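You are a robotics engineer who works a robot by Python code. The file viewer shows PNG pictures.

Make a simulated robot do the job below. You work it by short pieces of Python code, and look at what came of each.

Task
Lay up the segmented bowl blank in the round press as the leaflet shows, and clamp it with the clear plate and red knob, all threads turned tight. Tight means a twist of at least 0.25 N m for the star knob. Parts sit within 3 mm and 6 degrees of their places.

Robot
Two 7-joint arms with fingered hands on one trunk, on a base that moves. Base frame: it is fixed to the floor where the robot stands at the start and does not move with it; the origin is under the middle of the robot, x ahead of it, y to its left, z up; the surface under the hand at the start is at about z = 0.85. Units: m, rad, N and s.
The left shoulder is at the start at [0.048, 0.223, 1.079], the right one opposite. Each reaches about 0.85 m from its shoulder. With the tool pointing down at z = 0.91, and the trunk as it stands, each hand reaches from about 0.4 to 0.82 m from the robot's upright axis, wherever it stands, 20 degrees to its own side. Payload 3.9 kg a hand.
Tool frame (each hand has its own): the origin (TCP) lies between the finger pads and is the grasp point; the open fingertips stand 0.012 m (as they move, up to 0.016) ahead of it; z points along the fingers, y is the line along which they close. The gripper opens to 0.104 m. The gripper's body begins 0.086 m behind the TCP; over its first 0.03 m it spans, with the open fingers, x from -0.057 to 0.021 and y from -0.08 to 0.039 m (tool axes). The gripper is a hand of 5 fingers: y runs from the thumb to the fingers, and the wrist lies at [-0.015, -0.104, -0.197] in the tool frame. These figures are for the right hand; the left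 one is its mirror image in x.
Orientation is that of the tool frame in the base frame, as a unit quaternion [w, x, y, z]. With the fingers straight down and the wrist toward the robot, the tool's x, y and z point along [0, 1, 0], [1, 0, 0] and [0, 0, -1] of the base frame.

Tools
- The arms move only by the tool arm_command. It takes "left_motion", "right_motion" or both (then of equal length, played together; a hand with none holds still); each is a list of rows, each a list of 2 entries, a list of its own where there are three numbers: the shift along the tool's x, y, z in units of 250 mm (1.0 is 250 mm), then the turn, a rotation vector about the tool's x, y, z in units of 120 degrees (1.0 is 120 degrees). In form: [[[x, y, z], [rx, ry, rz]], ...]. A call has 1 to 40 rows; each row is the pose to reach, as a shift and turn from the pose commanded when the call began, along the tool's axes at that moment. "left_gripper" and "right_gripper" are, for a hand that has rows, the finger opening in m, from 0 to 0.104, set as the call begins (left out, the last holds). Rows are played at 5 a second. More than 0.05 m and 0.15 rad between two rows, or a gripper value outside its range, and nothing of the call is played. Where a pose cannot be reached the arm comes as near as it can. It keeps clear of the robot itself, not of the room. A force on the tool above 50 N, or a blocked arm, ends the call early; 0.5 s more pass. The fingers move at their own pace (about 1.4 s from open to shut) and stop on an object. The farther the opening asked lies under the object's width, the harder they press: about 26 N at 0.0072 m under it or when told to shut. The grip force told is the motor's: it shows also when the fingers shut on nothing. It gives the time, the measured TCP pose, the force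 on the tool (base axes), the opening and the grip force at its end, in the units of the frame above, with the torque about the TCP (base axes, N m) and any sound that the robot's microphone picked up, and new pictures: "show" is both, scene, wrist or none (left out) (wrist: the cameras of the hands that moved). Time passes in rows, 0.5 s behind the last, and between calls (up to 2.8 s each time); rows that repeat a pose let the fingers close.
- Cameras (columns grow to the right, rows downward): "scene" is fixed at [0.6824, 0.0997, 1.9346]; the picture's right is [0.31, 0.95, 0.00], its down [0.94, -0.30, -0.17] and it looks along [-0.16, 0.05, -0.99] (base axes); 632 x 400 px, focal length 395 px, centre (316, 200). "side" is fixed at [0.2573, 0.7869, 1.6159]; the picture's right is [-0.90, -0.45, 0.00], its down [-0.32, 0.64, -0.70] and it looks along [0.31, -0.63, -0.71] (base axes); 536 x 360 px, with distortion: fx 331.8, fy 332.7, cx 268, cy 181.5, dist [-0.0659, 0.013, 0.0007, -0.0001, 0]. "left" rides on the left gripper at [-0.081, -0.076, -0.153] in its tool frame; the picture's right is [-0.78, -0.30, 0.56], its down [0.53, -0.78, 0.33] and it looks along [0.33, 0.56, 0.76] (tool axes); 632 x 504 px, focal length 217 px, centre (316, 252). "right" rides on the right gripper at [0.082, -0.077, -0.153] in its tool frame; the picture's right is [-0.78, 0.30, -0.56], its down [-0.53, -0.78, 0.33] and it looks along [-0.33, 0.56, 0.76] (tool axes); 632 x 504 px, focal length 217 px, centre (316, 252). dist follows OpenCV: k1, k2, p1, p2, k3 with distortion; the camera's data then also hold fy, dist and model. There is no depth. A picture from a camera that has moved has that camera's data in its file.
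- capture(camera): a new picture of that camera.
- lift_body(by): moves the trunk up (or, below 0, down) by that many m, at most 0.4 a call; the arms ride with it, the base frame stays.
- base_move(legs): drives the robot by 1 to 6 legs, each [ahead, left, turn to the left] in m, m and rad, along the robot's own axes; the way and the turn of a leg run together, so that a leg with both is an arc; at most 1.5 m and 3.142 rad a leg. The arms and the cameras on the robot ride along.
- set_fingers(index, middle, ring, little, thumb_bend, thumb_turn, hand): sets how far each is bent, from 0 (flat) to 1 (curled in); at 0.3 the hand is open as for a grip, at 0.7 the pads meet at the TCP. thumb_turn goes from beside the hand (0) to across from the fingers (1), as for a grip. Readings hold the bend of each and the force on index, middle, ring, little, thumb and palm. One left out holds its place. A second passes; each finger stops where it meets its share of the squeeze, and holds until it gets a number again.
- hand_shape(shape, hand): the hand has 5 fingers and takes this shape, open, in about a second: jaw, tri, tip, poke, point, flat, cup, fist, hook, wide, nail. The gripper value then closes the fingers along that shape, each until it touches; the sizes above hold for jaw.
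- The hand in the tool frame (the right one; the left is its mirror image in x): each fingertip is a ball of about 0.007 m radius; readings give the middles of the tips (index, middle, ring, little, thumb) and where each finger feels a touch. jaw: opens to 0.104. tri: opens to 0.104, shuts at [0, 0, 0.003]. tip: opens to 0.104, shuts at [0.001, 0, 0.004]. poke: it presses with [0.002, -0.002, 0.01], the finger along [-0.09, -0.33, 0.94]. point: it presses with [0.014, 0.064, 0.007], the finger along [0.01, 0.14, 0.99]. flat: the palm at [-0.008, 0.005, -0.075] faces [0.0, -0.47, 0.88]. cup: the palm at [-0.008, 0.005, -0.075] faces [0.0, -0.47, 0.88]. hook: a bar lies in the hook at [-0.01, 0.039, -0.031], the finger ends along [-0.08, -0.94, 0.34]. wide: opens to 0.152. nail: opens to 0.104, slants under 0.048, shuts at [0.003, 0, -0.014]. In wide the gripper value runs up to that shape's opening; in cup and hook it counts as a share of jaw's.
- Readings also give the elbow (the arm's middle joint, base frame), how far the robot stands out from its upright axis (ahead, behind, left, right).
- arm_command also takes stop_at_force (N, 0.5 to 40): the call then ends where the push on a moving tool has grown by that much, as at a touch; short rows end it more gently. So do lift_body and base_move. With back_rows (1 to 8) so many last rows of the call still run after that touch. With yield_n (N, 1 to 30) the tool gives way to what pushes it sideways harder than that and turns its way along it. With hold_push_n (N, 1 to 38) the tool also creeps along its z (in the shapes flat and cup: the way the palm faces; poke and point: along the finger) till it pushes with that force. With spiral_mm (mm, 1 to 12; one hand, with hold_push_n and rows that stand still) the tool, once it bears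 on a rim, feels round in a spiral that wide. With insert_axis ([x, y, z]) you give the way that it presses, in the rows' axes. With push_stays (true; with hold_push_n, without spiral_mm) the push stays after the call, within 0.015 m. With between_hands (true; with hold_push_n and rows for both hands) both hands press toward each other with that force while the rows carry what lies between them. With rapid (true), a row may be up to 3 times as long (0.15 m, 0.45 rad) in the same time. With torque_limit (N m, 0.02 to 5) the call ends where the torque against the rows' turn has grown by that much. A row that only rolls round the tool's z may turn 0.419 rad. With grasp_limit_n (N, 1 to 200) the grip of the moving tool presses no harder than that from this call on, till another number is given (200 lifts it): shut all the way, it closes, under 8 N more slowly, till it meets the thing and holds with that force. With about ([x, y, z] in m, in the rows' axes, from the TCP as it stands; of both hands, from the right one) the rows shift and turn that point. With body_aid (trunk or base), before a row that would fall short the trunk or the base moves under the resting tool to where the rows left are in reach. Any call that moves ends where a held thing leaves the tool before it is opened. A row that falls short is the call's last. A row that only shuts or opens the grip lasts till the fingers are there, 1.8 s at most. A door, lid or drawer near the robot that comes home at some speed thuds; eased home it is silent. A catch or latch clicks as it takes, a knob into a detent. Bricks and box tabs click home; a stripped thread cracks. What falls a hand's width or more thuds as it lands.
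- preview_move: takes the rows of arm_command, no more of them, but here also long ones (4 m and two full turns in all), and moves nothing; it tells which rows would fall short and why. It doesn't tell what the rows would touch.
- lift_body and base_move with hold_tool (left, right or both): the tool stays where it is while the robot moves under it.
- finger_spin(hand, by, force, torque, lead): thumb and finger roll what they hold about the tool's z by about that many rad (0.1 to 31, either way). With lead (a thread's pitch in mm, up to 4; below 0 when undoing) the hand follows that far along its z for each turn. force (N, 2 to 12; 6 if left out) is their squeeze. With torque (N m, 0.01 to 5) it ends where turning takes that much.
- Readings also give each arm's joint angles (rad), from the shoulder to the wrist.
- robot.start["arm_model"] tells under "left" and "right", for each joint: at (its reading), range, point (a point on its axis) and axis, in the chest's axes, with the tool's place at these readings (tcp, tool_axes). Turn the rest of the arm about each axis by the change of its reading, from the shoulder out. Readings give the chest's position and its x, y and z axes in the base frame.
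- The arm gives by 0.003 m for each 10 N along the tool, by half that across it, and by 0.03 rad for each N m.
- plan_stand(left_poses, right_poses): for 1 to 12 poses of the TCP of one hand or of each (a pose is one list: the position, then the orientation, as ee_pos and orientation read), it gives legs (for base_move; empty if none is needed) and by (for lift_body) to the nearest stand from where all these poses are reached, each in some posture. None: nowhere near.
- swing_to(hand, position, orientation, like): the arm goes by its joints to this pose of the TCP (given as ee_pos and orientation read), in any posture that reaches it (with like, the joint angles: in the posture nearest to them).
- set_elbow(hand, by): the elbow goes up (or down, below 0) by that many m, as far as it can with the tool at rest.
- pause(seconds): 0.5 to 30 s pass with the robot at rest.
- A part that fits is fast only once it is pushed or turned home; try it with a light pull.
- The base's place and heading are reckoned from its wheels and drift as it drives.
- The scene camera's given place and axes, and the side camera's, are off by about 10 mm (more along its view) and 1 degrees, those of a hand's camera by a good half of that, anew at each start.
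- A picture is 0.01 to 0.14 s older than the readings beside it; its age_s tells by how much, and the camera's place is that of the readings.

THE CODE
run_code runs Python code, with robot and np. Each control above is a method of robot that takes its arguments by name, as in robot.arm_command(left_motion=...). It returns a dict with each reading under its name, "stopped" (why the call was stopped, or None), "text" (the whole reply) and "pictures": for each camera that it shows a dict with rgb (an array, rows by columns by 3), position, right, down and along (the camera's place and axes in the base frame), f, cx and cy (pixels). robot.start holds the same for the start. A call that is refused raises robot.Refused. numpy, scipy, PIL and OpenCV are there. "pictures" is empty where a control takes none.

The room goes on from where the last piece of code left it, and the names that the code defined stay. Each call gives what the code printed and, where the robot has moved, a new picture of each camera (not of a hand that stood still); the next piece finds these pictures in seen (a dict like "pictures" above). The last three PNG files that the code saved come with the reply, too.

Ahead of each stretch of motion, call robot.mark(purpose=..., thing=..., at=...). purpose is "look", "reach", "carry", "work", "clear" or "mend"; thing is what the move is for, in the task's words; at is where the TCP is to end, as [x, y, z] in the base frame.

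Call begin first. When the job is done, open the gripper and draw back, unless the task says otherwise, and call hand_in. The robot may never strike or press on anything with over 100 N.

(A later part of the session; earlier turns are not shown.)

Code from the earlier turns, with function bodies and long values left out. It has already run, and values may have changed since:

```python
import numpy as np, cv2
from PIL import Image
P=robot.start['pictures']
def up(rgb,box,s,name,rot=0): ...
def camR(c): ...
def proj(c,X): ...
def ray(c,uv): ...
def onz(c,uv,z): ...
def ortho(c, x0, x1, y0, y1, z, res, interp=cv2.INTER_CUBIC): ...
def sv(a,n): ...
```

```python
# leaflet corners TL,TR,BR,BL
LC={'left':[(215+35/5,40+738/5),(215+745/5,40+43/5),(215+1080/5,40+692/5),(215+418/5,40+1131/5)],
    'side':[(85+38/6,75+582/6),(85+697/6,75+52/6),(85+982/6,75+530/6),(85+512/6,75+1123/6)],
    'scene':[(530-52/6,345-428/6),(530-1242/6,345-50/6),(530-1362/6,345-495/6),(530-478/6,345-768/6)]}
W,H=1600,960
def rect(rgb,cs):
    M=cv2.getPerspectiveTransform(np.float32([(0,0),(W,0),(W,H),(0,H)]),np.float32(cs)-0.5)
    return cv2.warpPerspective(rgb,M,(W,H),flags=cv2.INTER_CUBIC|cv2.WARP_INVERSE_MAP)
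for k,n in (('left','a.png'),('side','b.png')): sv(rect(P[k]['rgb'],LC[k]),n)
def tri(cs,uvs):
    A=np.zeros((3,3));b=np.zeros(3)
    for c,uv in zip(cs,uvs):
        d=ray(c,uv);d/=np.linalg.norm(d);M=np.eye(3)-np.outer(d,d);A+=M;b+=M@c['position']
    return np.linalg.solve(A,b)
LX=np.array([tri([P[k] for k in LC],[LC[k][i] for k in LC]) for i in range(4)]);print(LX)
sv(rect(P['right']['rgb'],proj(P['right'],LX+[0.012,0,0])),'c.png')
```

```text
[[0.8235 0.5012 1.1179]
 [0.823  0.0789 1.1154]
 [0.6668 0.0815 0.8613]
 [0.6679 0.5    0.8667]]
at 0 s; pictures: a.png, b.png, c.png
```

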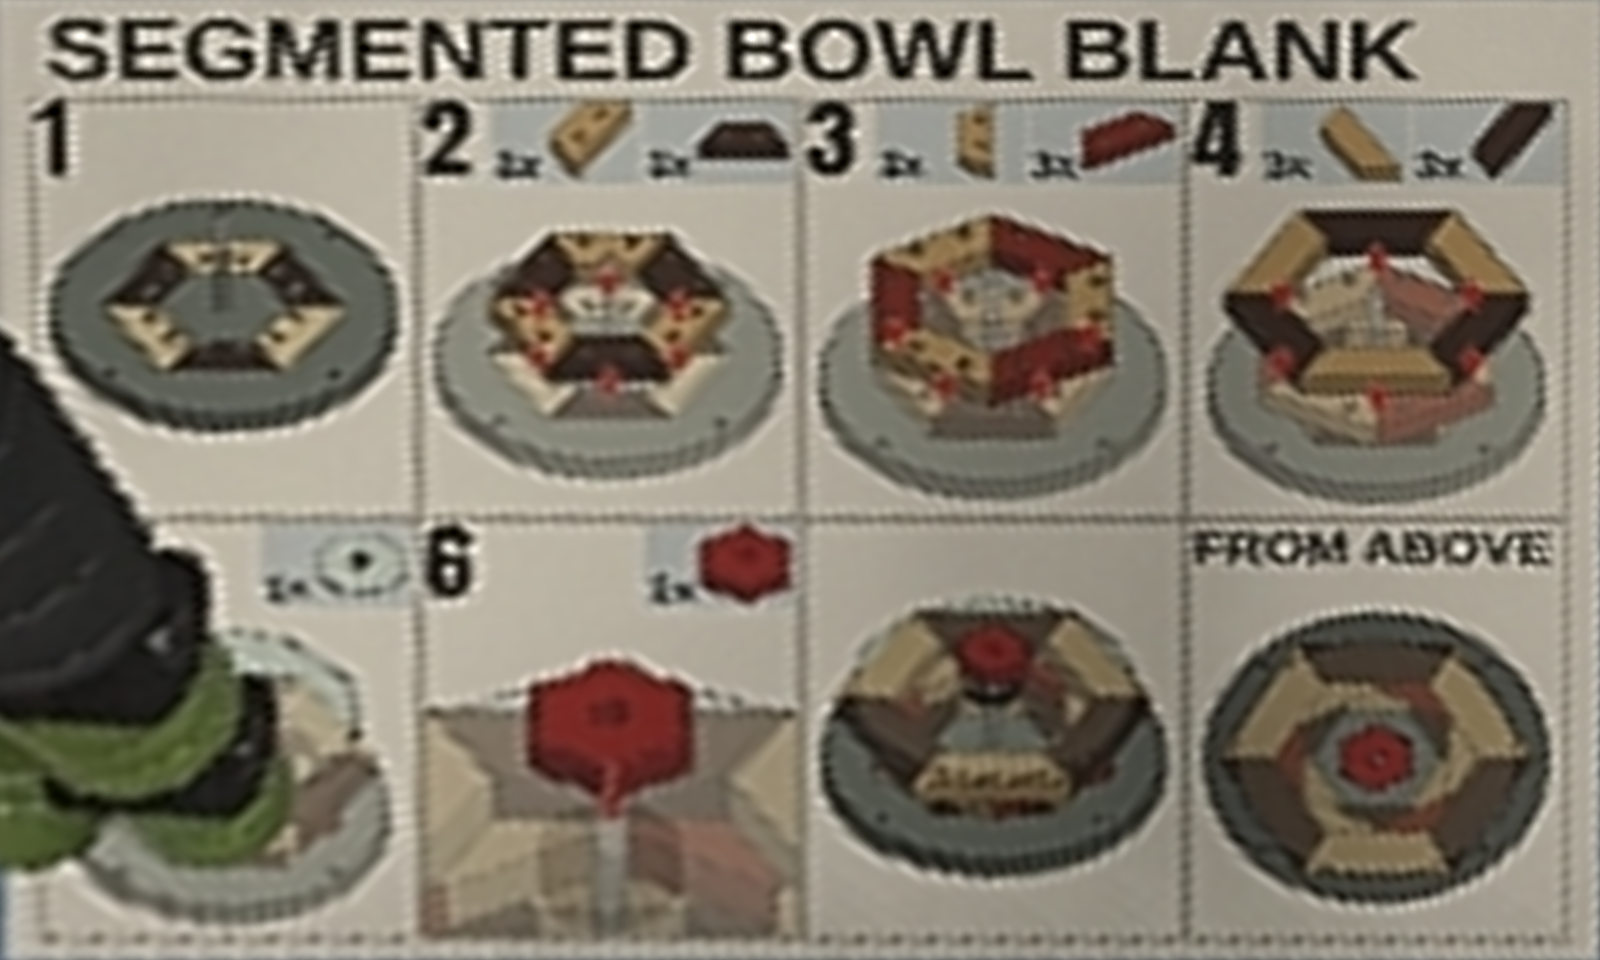

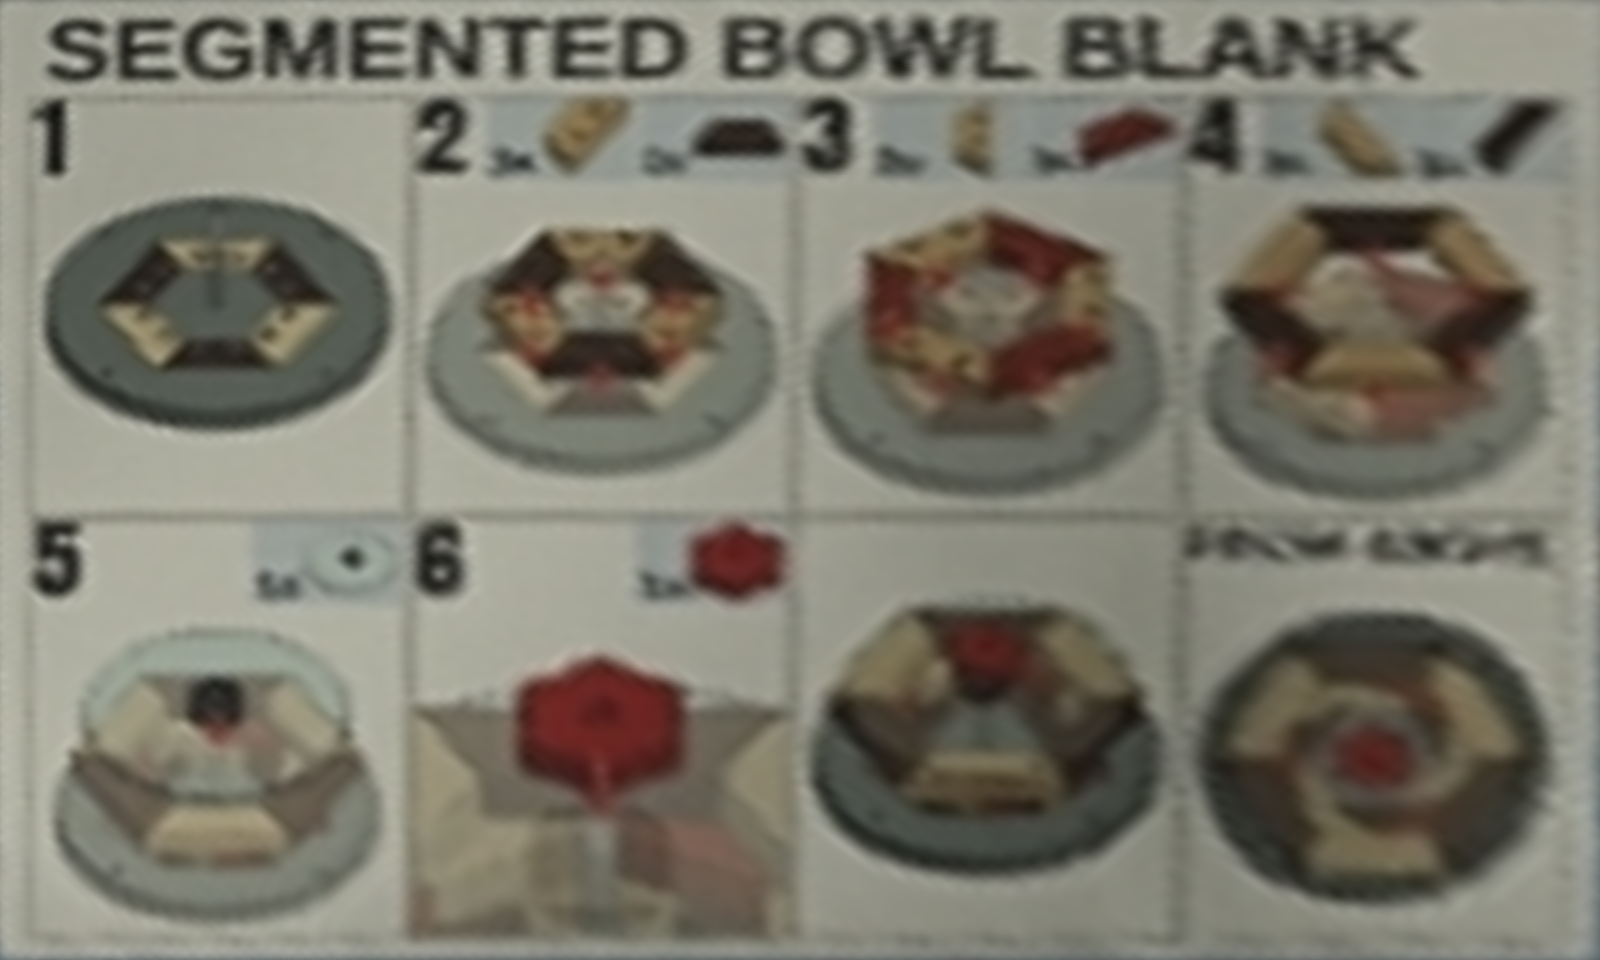

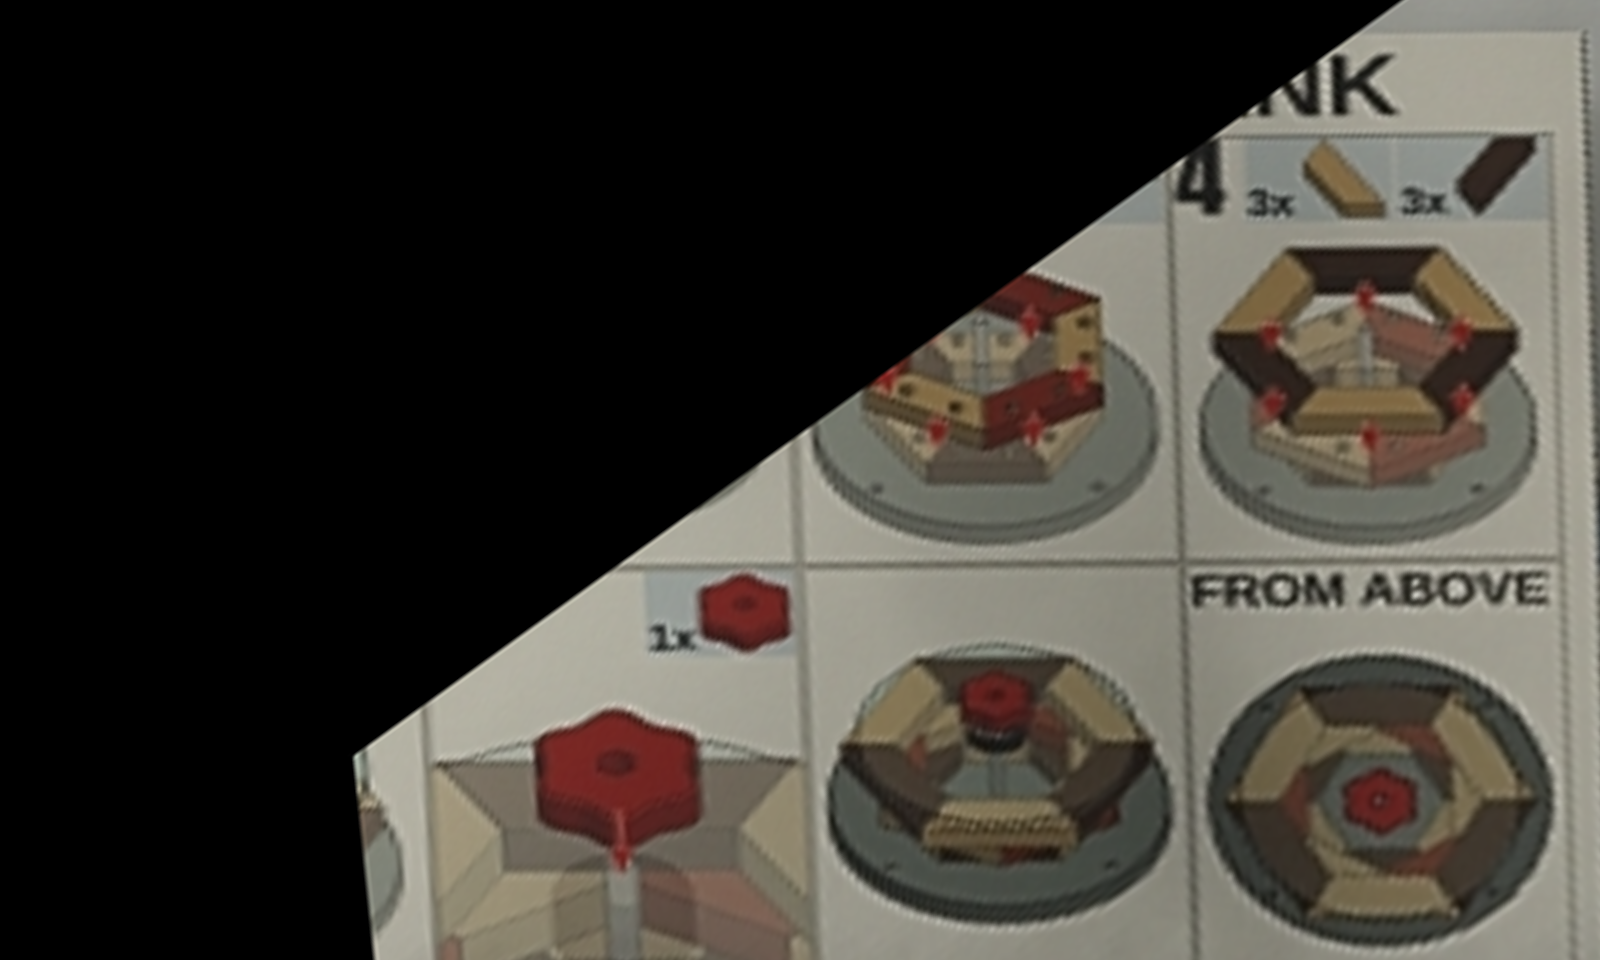

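```python
def upn(rgb,box,s,name=None,mode=Image.NEAREST):
    im=Image.fromarray(rgb).crop(box); im=im.resize((im.width*s,im.height*s),mode)
    if name: im.save(name)
    return np.array(im)
upn(P['right']['rgb'],(0,110,160,320),7,'a.png',Image.BICUBIC)
upn(P['left']['rgb'],(290,215,470,350),8,'b.png',Image.BICUBIC)
upn(P['side']['rgb'],(170,90,360,330),6,'c.png',Image.BICUBIC)
c2=robot.capture(camera='right')
print(c2.keys()); r2=c2['pictures']['right']['rgb']; print(np.abs(r2.astype(int)-P['right']['rgb']).mean())
```

```text
dict_keys(['stopped', 'text', 'taken', 'pictures'])
2.998164473243587
at 0 s; pictures: a.png, b.png, c.png
```

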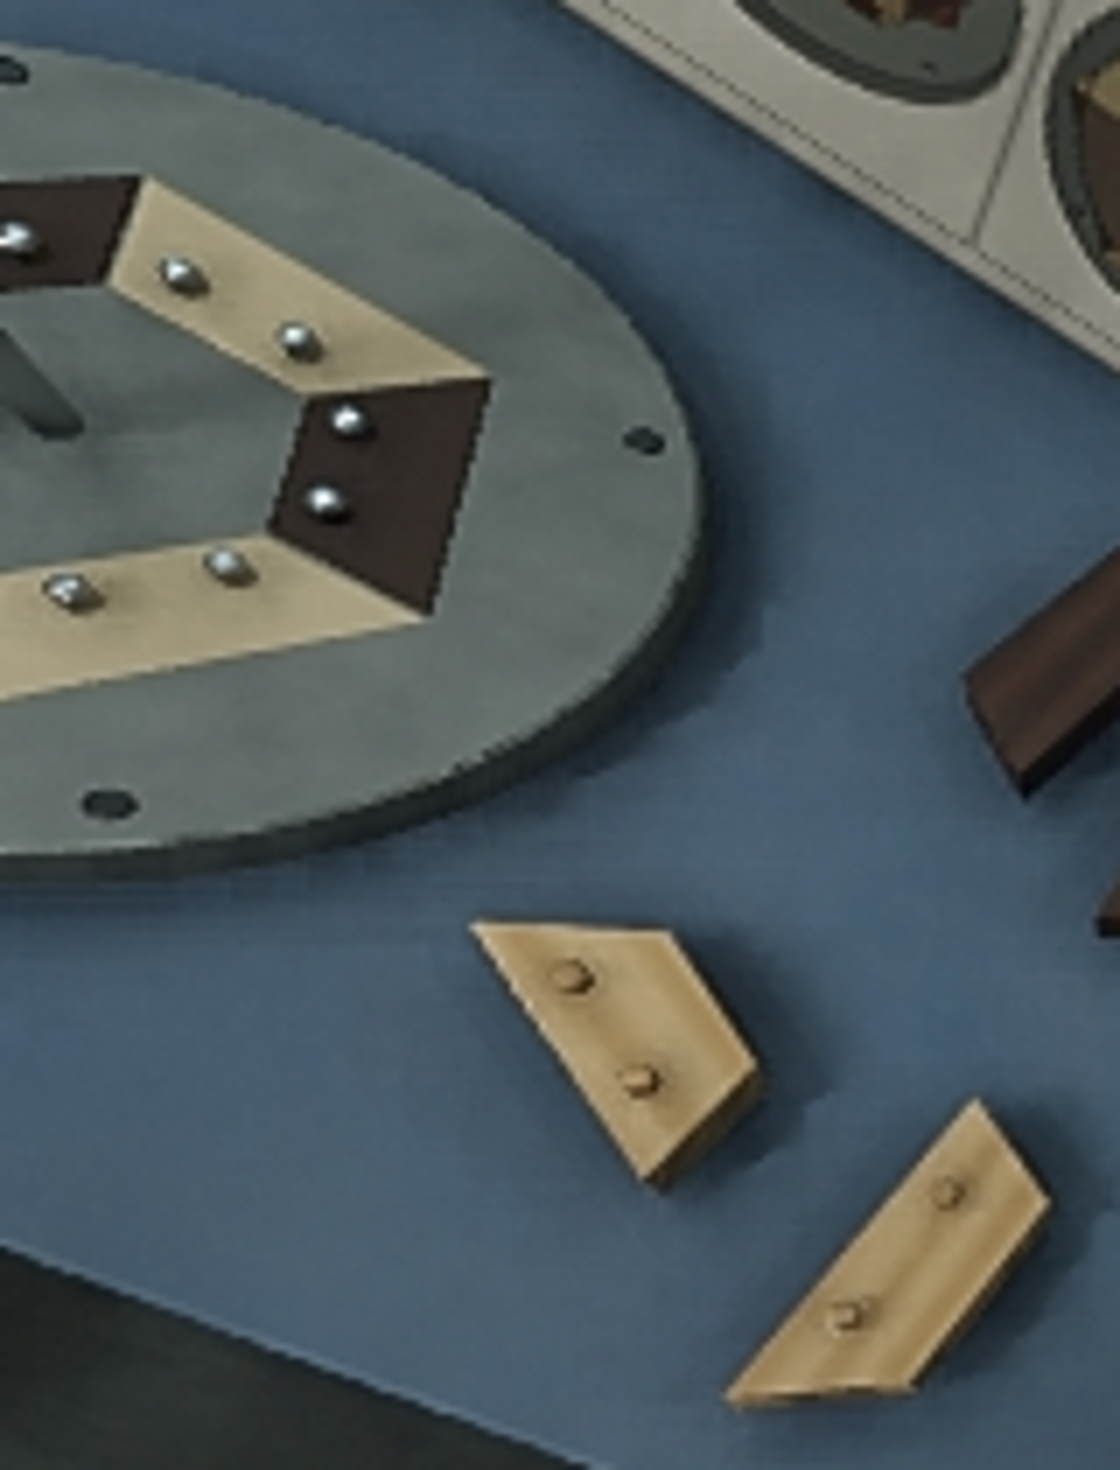

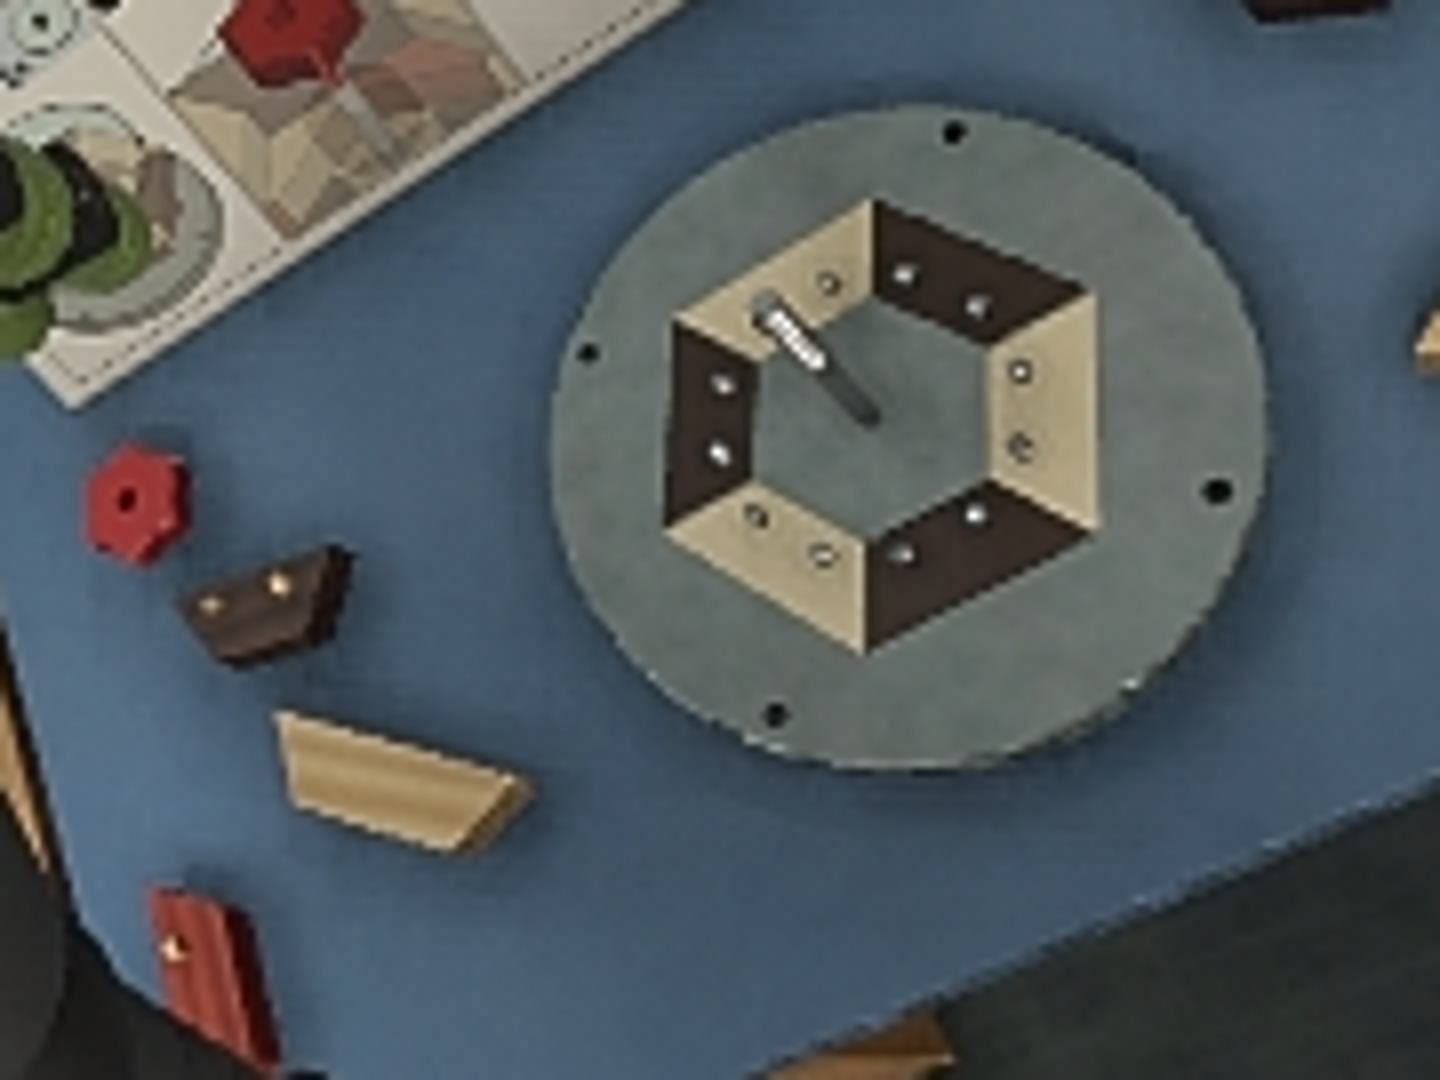

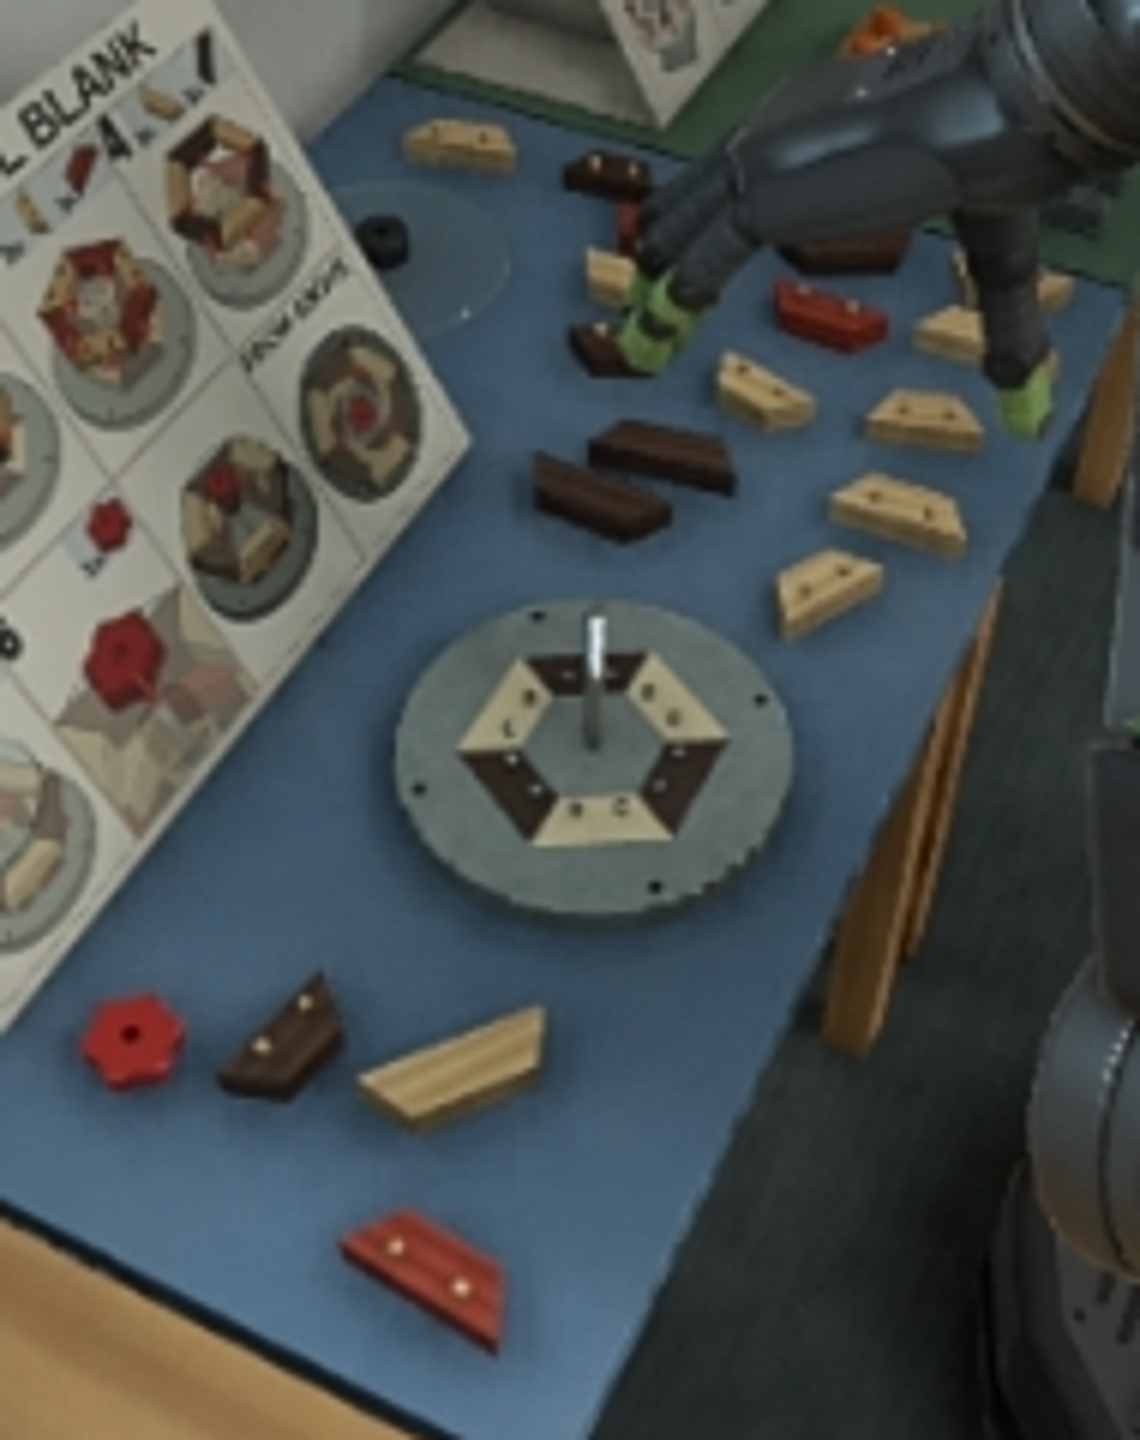

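```python
lib=r'''
import numpy as np, cv2
from scipy.spatial.transform import Rotation as Rot
from scipy.optimize import least_squares
from scipy.ndimage import map_coordinates, gaussian_filter
T30=np.tan(np.pi/6); D=np.pi/180
KIND={1:('M','maple'),2:('L','maple'),3:('S','maple'),4:('M','maple'),5:('S','maple'),6:('L','walnut'),7:('M','red'),8:('S','maple'),9:('L','walnut'),10:('L','walnut'),11:('S','walnut'),12:('L','maple'),13:('M','red'),14:('S','walnut'),15:('M','maple'),16:('L','maple'),17:('S','walnut'),18:('M','red')}
def ccam(c,d):
    R=np.array([c['right'],c['down'],c['along']],float); u,_,vt=np.linalg.svd(R); R=u@vt
    o=dict(c); o['position']=np.asarray(c['position'])+np.asarray(d[:3])@R
    R2=(R.T@Rot.from_rotvec(d[3:6]).as_matrix()).T
    o['right'],o['down'],o['along']=R2
    return o
def seg_local(dim):
    L,w,h=dim[:3]; l=L/2-w*T30
    q=np.array([[w/2,-L/2],[w/2,L/2],[-w/2,l],[-w/2,-l]])
    return np.vstack([np.c_[q,np.full(4,h)],np.c_[q,np.zeros(4)]])
def Rz(a): return np.array([[np.cos(a),-np.sin(a),0],[np.sin(a),np.cos(a),0],[0,0,1]])
def seg_world(dim,pose,z): return seg_local(dim)@Rz(pose[2]).T+[pose[0],pose[1],z]
'''
exec(lib)
def sc(p): return (160+p[0]/5,140+p[1]/5)
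def rr(p): return (p[0]/4,p[1]/4)
def ll(p): return (290+p[0]/4,50+p[1]/4)
def l8(p): return (290+p[0]/8,215+p[1]/8)
def sd(p): return (170+p[0]/6,90+p[1]/6)
def r7(p): return (p[0]/7,110+p[1]/7)
hexpts={'scene':{90:sc((1043,200)),30:sc((1020,308)),330:sc((906,347)),270:sc((818,263)),210:sc((842,153)),150:sc((955,117))},
'left':{330:l8((875,197)),30:l8((675,316)),90:l8((665,527)),150:l8((865,657)),210:l8((1100,528)),270:l8((1093,288))},
'right':{30:r7((143,174)),330:r7((492,378)),270:r7((432,617))},
'side':{30:sd((457,750)),90:sd((532,845)),150:sd((675,838)),210:sd((730,740)),270:sd((650,652)),330:sd((522,658))}}
S={1:[(77,290),(123,420),(130,295),(160,373)],2:[(215,222),(263,372),(175,262),(207,365)],3:[(358,220),(422,322),(332,268),(367,322)],4:[(498,145),(542,272),(462,185),(490,265)],5:[(585,178),(700,200),(598,230),(663,243)],6:[(115,483),(228,587),(162,466),(243,535)],7:[(270,400),(300,537),(318,418),(338,497)],8:[(437,375),(437,497),(485,398),(487,467)],9:[(582,362),(645,505),(552,402),(595,497)],10:[(657,382),(697,535),(707,395),(732,495)],11:[(448,558),(522,645),(500,550),(542,598)],12:[(358,577),(405,733),(415,585),(442,688)],13:[(283,627),(307,767),(337,645),(350,725)],14:[(262,757),(298,875),(222,803),(242,868)],15:[(320,940),(388,1073),(286,995),(328,1075)],16:[(1140,93),(1285,145),(1183,57),(1278,93)],17:[(1240,237),(1358,228),(1262,185),(1327,182)]}
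segpts={'scene':{k:[sc(p) for p in v] for k,v in S.items()},
'right':{k:[rr(p) for p in v] for k,v in {5:[(270,968),(370,1113),(383,973),(433,1048)],4:[(558,1068),(415,1240),(600,1127),(522,1233)],3:[(727,1138),(677,1288),(780,1183),(753,1263)],2:[(915,1222),(820,1410),(950,1272),(897,1393)],1:[(1055,1285),(1003,1440),(995,1293),(960,1393)],8:[(880,992),(770,1080),(820,975),(757,1025)],12:[(1058,888),(990,1000),(1008,884),(962,962)],15:[(1218,775),(1200,865),(1244,803),(1235,860)]}.items()},
'left':{k:[ll(p) for p in v] for k,v in {5:[(708,838),(887,828),(745,778),(835,773)],4:[(897,707),(1050,835),(990,695),(1092,772)],3:[(1060,612),(1265,685),(1158,577),(1273,615)],8:[(927,458),(998,562),(873,510),(910,567)],12:[(855,280),(995,352),(825,322),(908,375)],15:[(745,103),(868,120),(798,70),(878,77)]}.items()},
'side':{k:[sd(p) for p in v] for k,v in {16:[(545,1007),(358,1080),(541,1050),(415,1118)],18:[(340,1243),(500,1337),(403,1210),(505,1270)],15:[(403,140),(517,148)],4:[(830,500),(965,535)],5:[(783,625),(885,565)]}.items()}}
segpts['left'][16]=[l8(p) for p in [(277,712),(520,778),(293,803),(452,850)]]
pose0={}
for k in range(1,19):
    cam='scene' if k<18 else 'side'
    X=onz(P[cam],np.array(segpts[cam][k]),0.865)
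    n=X[:2].mean(0)-X[2:].mean(0); t=X[1]-X[0]; nn=np.array([t[1],-t[0]]); nn*=np.sign(nn@n[:2])
    pose0[k]=np.r_[X.mean(0)[:2],np.arctan2(nn[1],nn[0])]
M={'scene':np.zeros(6),'side':np.zeros(6),'left':np.zeros(6),'right':np.zeros(6),'zt':np.array([0.85]),'press':np.array([0.5,0.255,0,0.012,0.065,0.035,0.096]),
   'S':np.array([0.065,0.026,0.015]),'M':np.array([0.076,0.026,0.015]),'L':np.array([0.086,0.026,0.015])}
for k in pose0: M[k]=pose0[k]
def pack(M,keys): return np.concatenate([M[k] for k in keys])
def unpack(x,M,keys):
    o=dict(M);i=0
    for k in keys: n=len(M[k]); o[k]=x[i:i+n]; i+=n
    return o
def priors(m):
    r=[]
    for k,s,a in (('scene',0.008,0.012),('side',0.008,0.012),('left',0.004,0.007),('right',0.004,0.007)):
        r+=[m[k][:3]/s,m[k][3:]/a]
    r.append((m['zt']-0.85)/0.01)
    return np.concatenate(r)
def res0(x):
    m=unpack(x,M,keys); r=[priors(m)]
    for cn in hexpts:
        c=ccam(P[cn],m[cn]); p=m['press']
        for a,uv in hexpts[cn].items():
            r.append((proj(c,[p[0]+p[4]*np.cos(a*D+p[2]),p[1]+p[4]*np.sin(a*D+p[2]),m['zt'][0]+p[3]])-uv)/0.6)
        for k,pts in segpts[cn].items():
            U=proj(c,seg_world(m[KIND[k][0]],m[k],m['zt'][0])[:4])
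            for j in range(0,len(pts),2):
                a=np.array(pts[j:j+2]); e1=U[j:j+2]-a; e2=U[j:j+2][::-1]-a
                r.append((e1 if (e1**2).sum()<(e2**2).sum() else e2).ravel()/0.6)
    r.append([(m[s][2]-0.015)/0.002 for s in 'SML']); r.append((m['press'][5:]-[0.035,0.096])/0.01)
    return np.concatenate(r)
keys=list(M)
s=least_squares(res0,pack(M,keys),x_scale=0.01,loss='soft_l1')
M=unpack(s.x,M,keys); print(np.sqrt((s.fun**2).mean()))
for k in M: print(k,M[k] if not isinstance(k,int) else (KIND[k],M[k][:2],round(M[k][2]/D,1)))
```

```text
0.7213864541128904
scene [ 0.0012  0.001   0.0081 -0.0054  0.0124 -0.0152]
side [ 0.0027  0.005  -0.0108 -0.0149  0.0058  0.0033]
left [ 0.0027 -0.0066  0.0012  0.0016  0.003  -0.0055]
right [ 0.     -0.0008 -0.0069 -0.0084 -0.0059  0.0034]
zt [0.8438]
press [0.5084 0.2577 0.0009 0.0163 0.0661 0.035  0.096 ]
S [0.0658 0.0262 0.014 ]
M [0.0761 0.026  0.0146]
L [0.0862 0.0255 0.0164]
1 (('M', 'maple'), array([ 0.4393, -0.1808]), np.float64(-84.0))
2 (('L', 'maple'), array([ 0.4323, -0.1274]), np.float64(92.9))
3 (('S', 'maple'), array([ 0.4444, -0.0438]), np.float64(106.6))
4 (('M', 'maple'), array([0.4302, 0.0328]), np.float64(92.3))
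5 (('S', 'maple'), array([0.451 , 0.1065]), np.float64(151.0))
6 (('L', 'walnut'), array([ 0.54  , -0.1707]), np.float64(-57.8))
7 (('M', 'red'), array([ 0.5301, -0.1024]), np.float64(-92.3))
8 (('S', 'maple'), array([ 0.5396, -0.0186]), np.float64(-105.3))
9 (('L', 'walnut'), array([0.5646, 0.0484]), np.float64(97.1))
10 (('L', 'walnut'), array([0.5866, 0.1009]), np.float64(-92.0))
11 (('S', 'walnut'), array([ 0.6258, -0.0201]), np.float64(-66.7))
12 (('L', 'maple'), array([ 0.6392, -0.0773]), np.float64(-89.2))
13 (('M', 'red'), array([ 0.6488, -0.1273]), np.float64(-95.2))
14 (('S', 'walnut'), array([ 0.7059, -0.1769]), np.float64(92.8))
15 (('M', 'maple'), array([ 0.8115, -0.1654]), np.float64(104.0))
16 (('L', 'maple'), array([0.4821, 0.4373]), np.float64(-38.7))
17 (('S', 'walnut'), array([0.5547, 0.4569]), np.float64(-13.3))
18 (('M', 'red'), array([0.451 , 0.5186]), np.float64(85.6))
at 0 s; pictures: none, as the robot has not moved
```

```python
C={k:ccam(P[k],M[k]) for k in P}
print('rod top',tri([C['left'],C['side'],C['scene']],[l8((765,300)),sd((597,620)),sc((945,193))]))
print('rod base',tri([C['left'],C['side'],C['scene']],[l8((870,418)),sd((593,743)),sc((930,232))]))
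print('knob top',tri([C['left'],C['side'],C['scene']],[l8((126,499)),sd((130,1033)),sc((1392,292))]))
print('hub top',tri([C['left'],C['right'],C['scene']],[ll((624,245)),rr((1074,713)),sc((557,924))]))
print('plate centre',onz(C['scene'],sc((561,922)),0.847))
print('leaflet',np.array([tri([C[k] for k in LC],[LC[k][i] for k in LC]) for i in range(4)]))
AM=robot.start['arm_model']
def fk(h,q,st,full=False):
    a=AM[h]; R=np.eye(3); t=np.zeros(3); pts=[];axs=[]
    for i in range(7):
        p=np.array(a['point'][i]); ax=np.array(a['axis'][i]); ax/=np.linalg.norm(ax)
        pts.append(R@p+t); axs.append(R@ax)
        Ri=Rot.from_rotvec(ax*(q[i]-a['at'][i])).as_matrix()
        t=R@(p-Ri@p)+t; R=R@Ri
    Cx=np.array(st['chest axes']).T; cp=np.array(st['chest position'])
    pos=Cx@(R@np.array(a['tcp'])+t)+cp; Rt=Cx@R@np.array(a['tool_axes']).T
    if full: return pos,Rt,np.array(pts)@Cx.T+cp,np.array(axs)@Cx.T
    return pos,Rt
st=robot.start
for h in ('left','right'):
    p,R,pts,axs=fk(h,st[h+'_joint angles'],st,True); print(p,st[h+'_ee_pos']);print(R); print((pts-p)@R); print(axs@R)
def Rdown(psi):
    y=np.array([np.cos(psi),np.sin(psi),0]); z=np.array([0,0,-1.]); return np.c_[np.cross(y,z),y,z]
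def quat(R):
    q=Rot.from_matrix(R).as_quat(); return [q[3],q[0],q[1],q[2]]
def Rq(q): return Rot.from_quat([q[1],q[2],q[3],q[0]]).as_matrix()
upn(P['side']['rgb'],(255,70,365,180),10,'a.png',Image.BICUBIC)
upn(P['scene']['rgb'],(80,100,200,240),8,'b.png',Image.BICUBIC)
```

```text
rod top [0.5078 0.258  0.953 ]
rod base [0.5084 0.2578 0.8604]
knob top [0.6156 0.4895 0.8646]
hub top [ 0.7994 -0.0391  0.8691]
plate centre [ 0.8012 -0.0397  0.847 ]
leaflet [[0.8267 0.5068 1.1114]
 [0.8231 0.0829 1.1098]
 [0.6706 0.0839 0.8467]
 [0.6729 0.509  0.8499]]
[0.3886 0.3103 1.196 ] [0.3906, 0.3106, 1.1939]
[[ 0.0001  1.      0.0006]
 [ 1.     -0.0001  0.0008]
 [ 0.0008  0.0006 -1.    ]]
[[-0.1554 -0.341   0.1161]
 [-0.0858 -0.341   0.1161]
 [ 0.0005 -0.2987  0.0955]
 [ 0.194  -0.1921  0.0311]
 [ 0.1465 -0.1568 -0.0481]
 [ 0.015  -0.1045 -0.1973]
 [ 0.015  -0.0714 -0.1534]]
[[-1.      0.0001 -0.0008]
 [ 0.0007 -0.4386 -0.8988]
 [-0.8783 -0.4299  0.2091]
 [-0.2711  0.8083  0.5227]
 [ 0.6394 -0.2547  0.7255]
 [-0.7074 -0.5645  0.4254]
 [ 0.     -0.6019 -0.7986]]
[ 0.4541 -0.1332  1.1543] [0.4561, -0.1333, 1.1509]
[[ 0.0016  1.      0.0011]
 [ 1.     -0.0016  0.001 ]
 [ 0.001   0.0011 -1.    ]]
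[[-0.0196 -0.4065  0.0743]
 [-0.0891 -0.4064  0.0742]
 [-0.1431 -0.3276  0.0513]
 [-0.2551 -0.1378 -0.0154]
 [-0.1829 -0.1156 -0.0791]
 [-0.015  -0.1044 -0.1973]
 [-0.015  -0.0713 -0.1533]]
[[-1.      0.0016 -0.001 ]
 [-0.0005  0.2788  0.9604]
 [-0.549   0.8026 -0.2332]
 [-0.4659 -0.5256 -0.7119]
 [ 0.8167  0.0544 -0.5746]
 [-0.4302  0.721  -0.5433]
 [-0.      0.6019  0.7987]]
at 0 s; pictures: a.png, b.png
```

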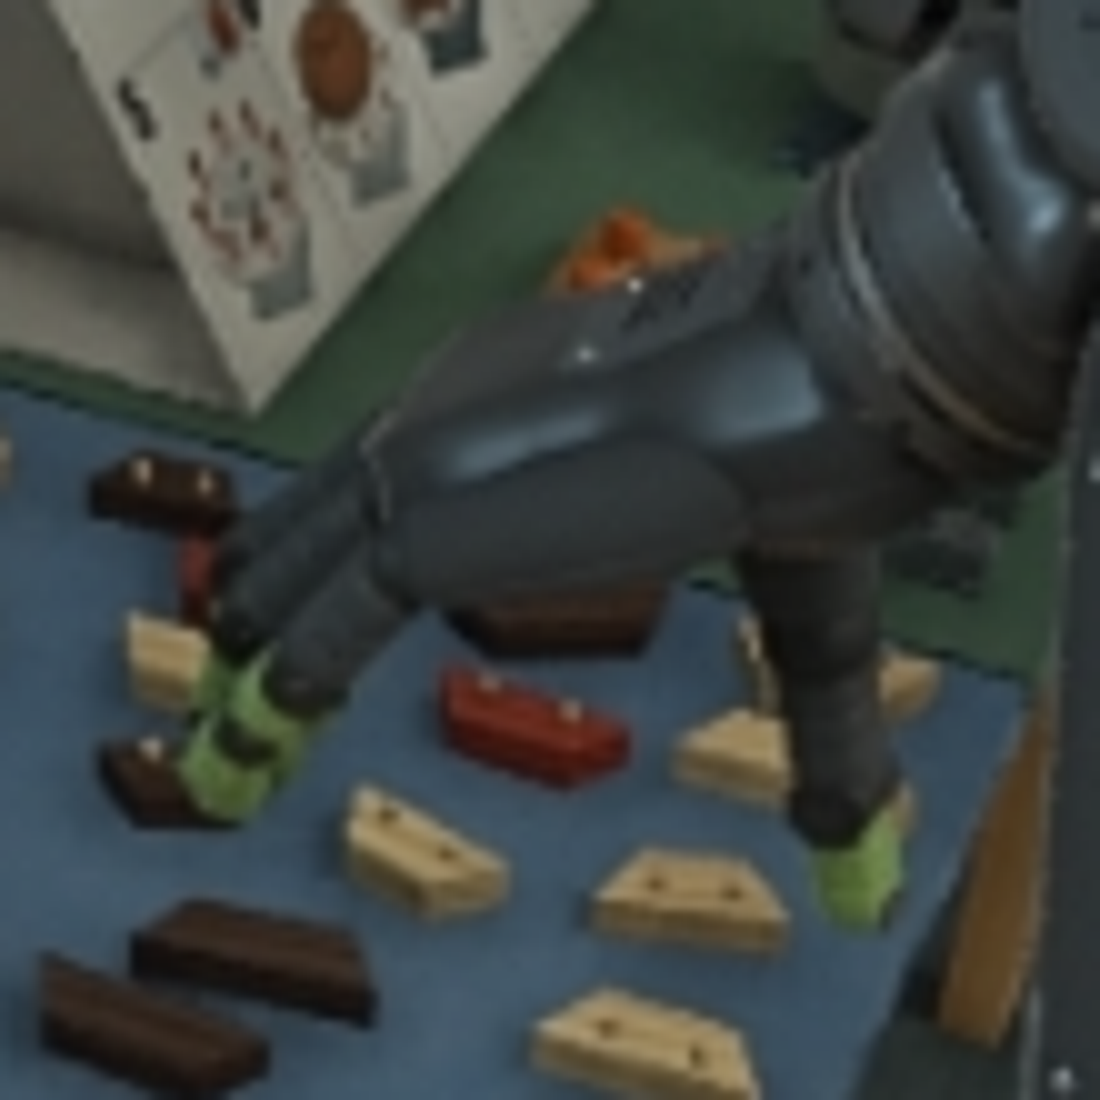

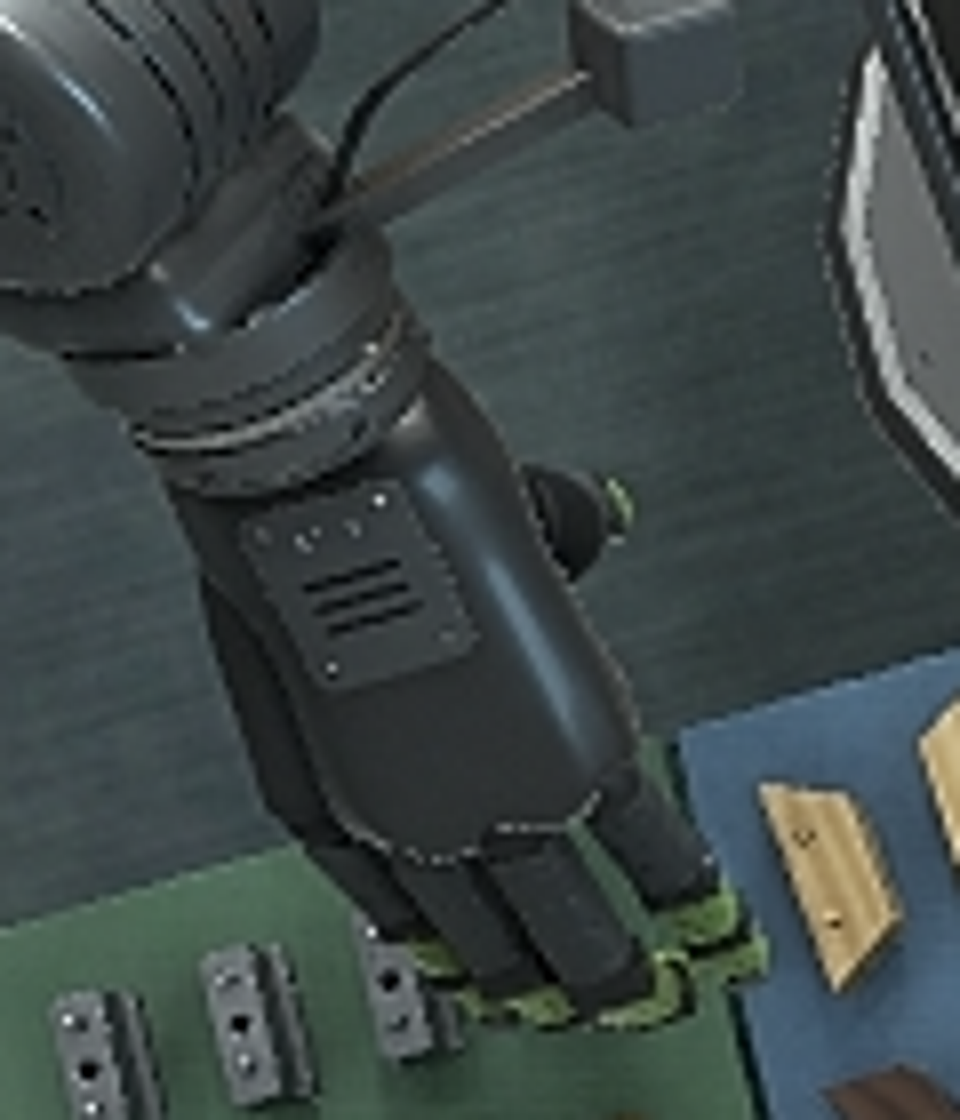

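```python
from PIL import ImageDraw
def toolpose(st,h): return np.array(st[h+'_ee_pos']),Rq(st[h+'_orientation'])
def sideview(c,p,R,x,res=0.00025,box=(-0.12,0.1,-0.15,0.03),gam=0.6):
    ys=np.arange(box[0],box[1],res); zs=np.arange(box[2],box[3],res)
    X=np.stack(np.broadcast_arrays(x,ys[None,:],zs[:,None]),-1)@R.T+p
    uv=(proj(c,X)-0.5).astype(np.float32)
    a=cv2.remap(c['rgb'],uv[...,0],uv[...,1],cv2.INTER_CUBIC); a=(255*(a/255.)**gam).astype(np.uint8)
    im=Image.fromarray(a); d=ImageDraw.Draw(im)
    for y in np.arange(-0.12,0.1,0.02):
        u=(y-box[0])/res; d.line([(u,0),(u,im.height)],fill=(255,255,0) if abs(y)<1e-6 else (0,200,255)); d.text((u+2,2),'%d'%round(y*1000))
    for z in np.arange(-0.14,0.03,0.02):
        v=(z-box[2])/res; d.line([(0,v),(im.width,v)],fill=(255,255,0) if abs(z)<1e-6 else (0,200,255)); d.text((2,v+2),'%d'%round(z*1000))
    return im
p,R=toolpose(st,'right'); sideview(C['right'],p,R,0.01).save('a.png')
p,R=toolpose(st,'left'); sideview(C['side'],p,R,0.0).save('b.png')
for h in ('left','right'):
    p,R=toolpose(st,h); print((P[h]['position']-p)@R, camR(P[h])@R)
```

```text
[-0.0813 -0.0769 -0.1519] [[-0.7755 -0.2986  0.5564]
 [ 0.536  -0.7772  0.3299]
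 [ 0.3338  0.554   0.7627]]
[ 0.0818 -0.077  -0.1537] [[-0.7767  0.2954 -0.5563]
 [-0.5342 -0.7768  0.3334]
 [-0.3337  0.5561  0.7612]]
at 0 s; pictures: a.png, b.png
```

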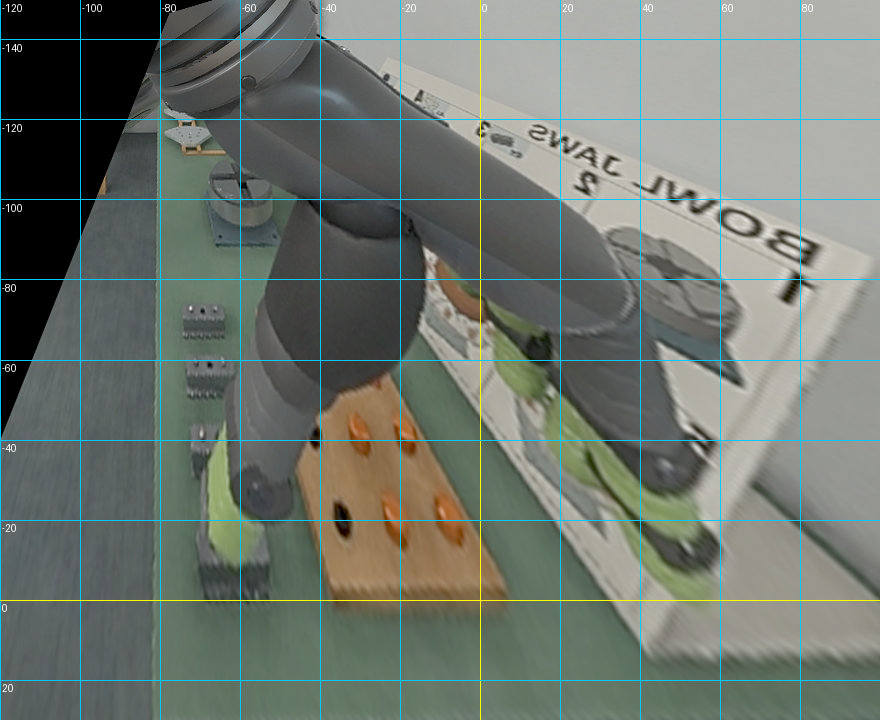

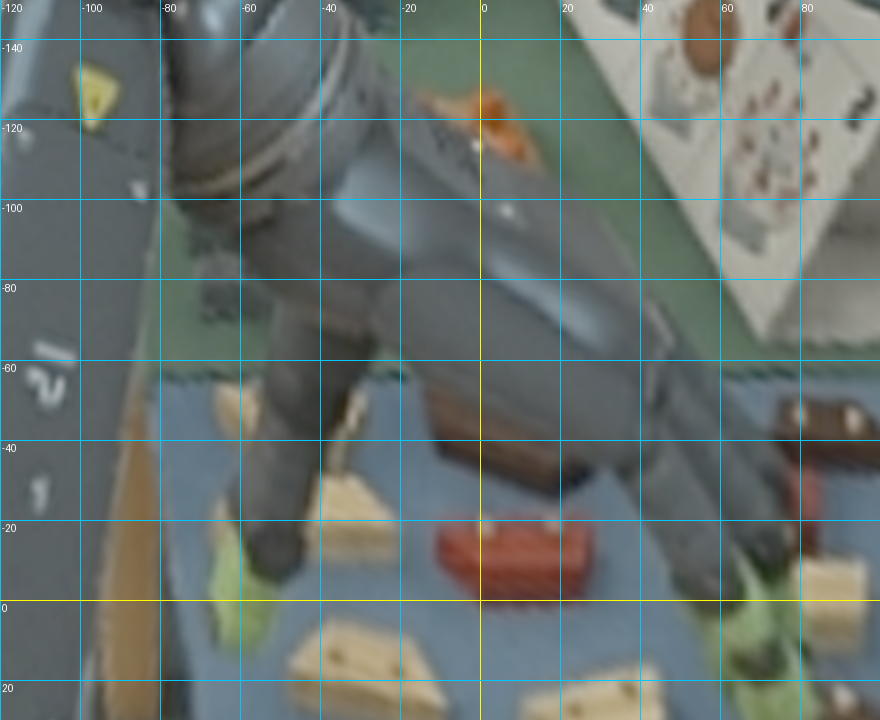

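```python
import time
def ik(h,p,R,q0,st,it=60,wq=1e-4):
    lo,hi=np.array(AM[h]['range']).T; q=np.clip(np.array(q0,float),lo+1e-3,hi-1e-3)
    for i in range(it):
        pp,RR,pts,axs=fk(h,q,st,True)
        e=np.r_[p-pp,0.3*Rot.from_matrix(R@RR.T).as_rotvec()]
        if np.linalg.norm(e)<3e-4: break
        J=np.vstack([np.cross(axs,pp-pts).T,0.3*axs.T])
        act=np.ones(7)
        for _ in range(3):
            Ja=J*act; dq=Ja.T@np.linalg.solve(Ja@Ja.T+wq*np.eye(6),e)
            bad=((q+dq>hi)&(q>hi-2e-3))|((q+dq<lo)&(q<lo+2e-3))
            if not (bad&(act>0)).any(): break
            act[bad]=0
        dq*=min(1,0.4/np.abs(dq).max()); q=np.clip(q+dq,lo+1e-3,hi-1e-3)
    return q,np.linalg.norm(e)
def rows_to(h,poses,cur):
    p0,R0=cur
    return [[list(map(float,(R0.T@(p-p0))/0.25)),list(map(float,Rot.from_matrix(R0.T@R).as_rotvec()/(120*D)))] for p,R in poses]
pc=M['press'][:2]
t0=time.time()
r=robot.preview_move(right_motion=rows_to('right',[(np.r_[pc+[0,-0.044],0.87],Rdown(90*D))],toolpose(st,'right')))
print(r, time.time()-t0)
r=robot.preview_move(left_motion=rows_to('left',[(np.r_[pc+[0.044,0],0.95],Rdown(-90*D)),(np.r_[pc+[0.044,0],0.87],Rdown(-175*D))],toolpose(st,'left')))
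print(r)
```

```text
{'stopped': None, 'text': 'every row is in reach\nright fingertips at the last pose, as now bent (base frame): [[0.501, 0.271, 0.87], [0.518, 0.272, 0.869], [0.535, 0.272, 0.873], [0.55, 0.27, 0.892], [0.507, 0.154, 0.87]]', 'every row is in reach': '', 'right fingertips at the last pose, as now bent (base frame)': [[0.501, 0.271, 0.87], [0.518, 0.272, 0.869], [0.535, 0.272, 0.873], [0.55, 0.27, 0.892], [0.507, 0.154, 0.87]], 'pictures': {}} 0.17821145057678223
{'stopped': None, 'text': 'every row is in reach\nleft fingertips at the last pose, as now bent (base frame): [[0.492, 0.257, 0.868], [0.493, 0.24, 0.867], [0.493, 0.223, 0.871], [0.498, 0.209, 0.89], [0.609, 0.262, 0.869]]', 'every row is in reach': '', 'left fingertips at the last pose, as now bent (base frame)': [[0.492, 0.257, 0.868], [0.493, 0.24, 0.867], [0.493, 0.223, 0.871], [0.498, 0.209, 0.89], [0.609, 0.262, 0.869]], 'pictures': {}}
at 0 s; pictures: scene, side
```

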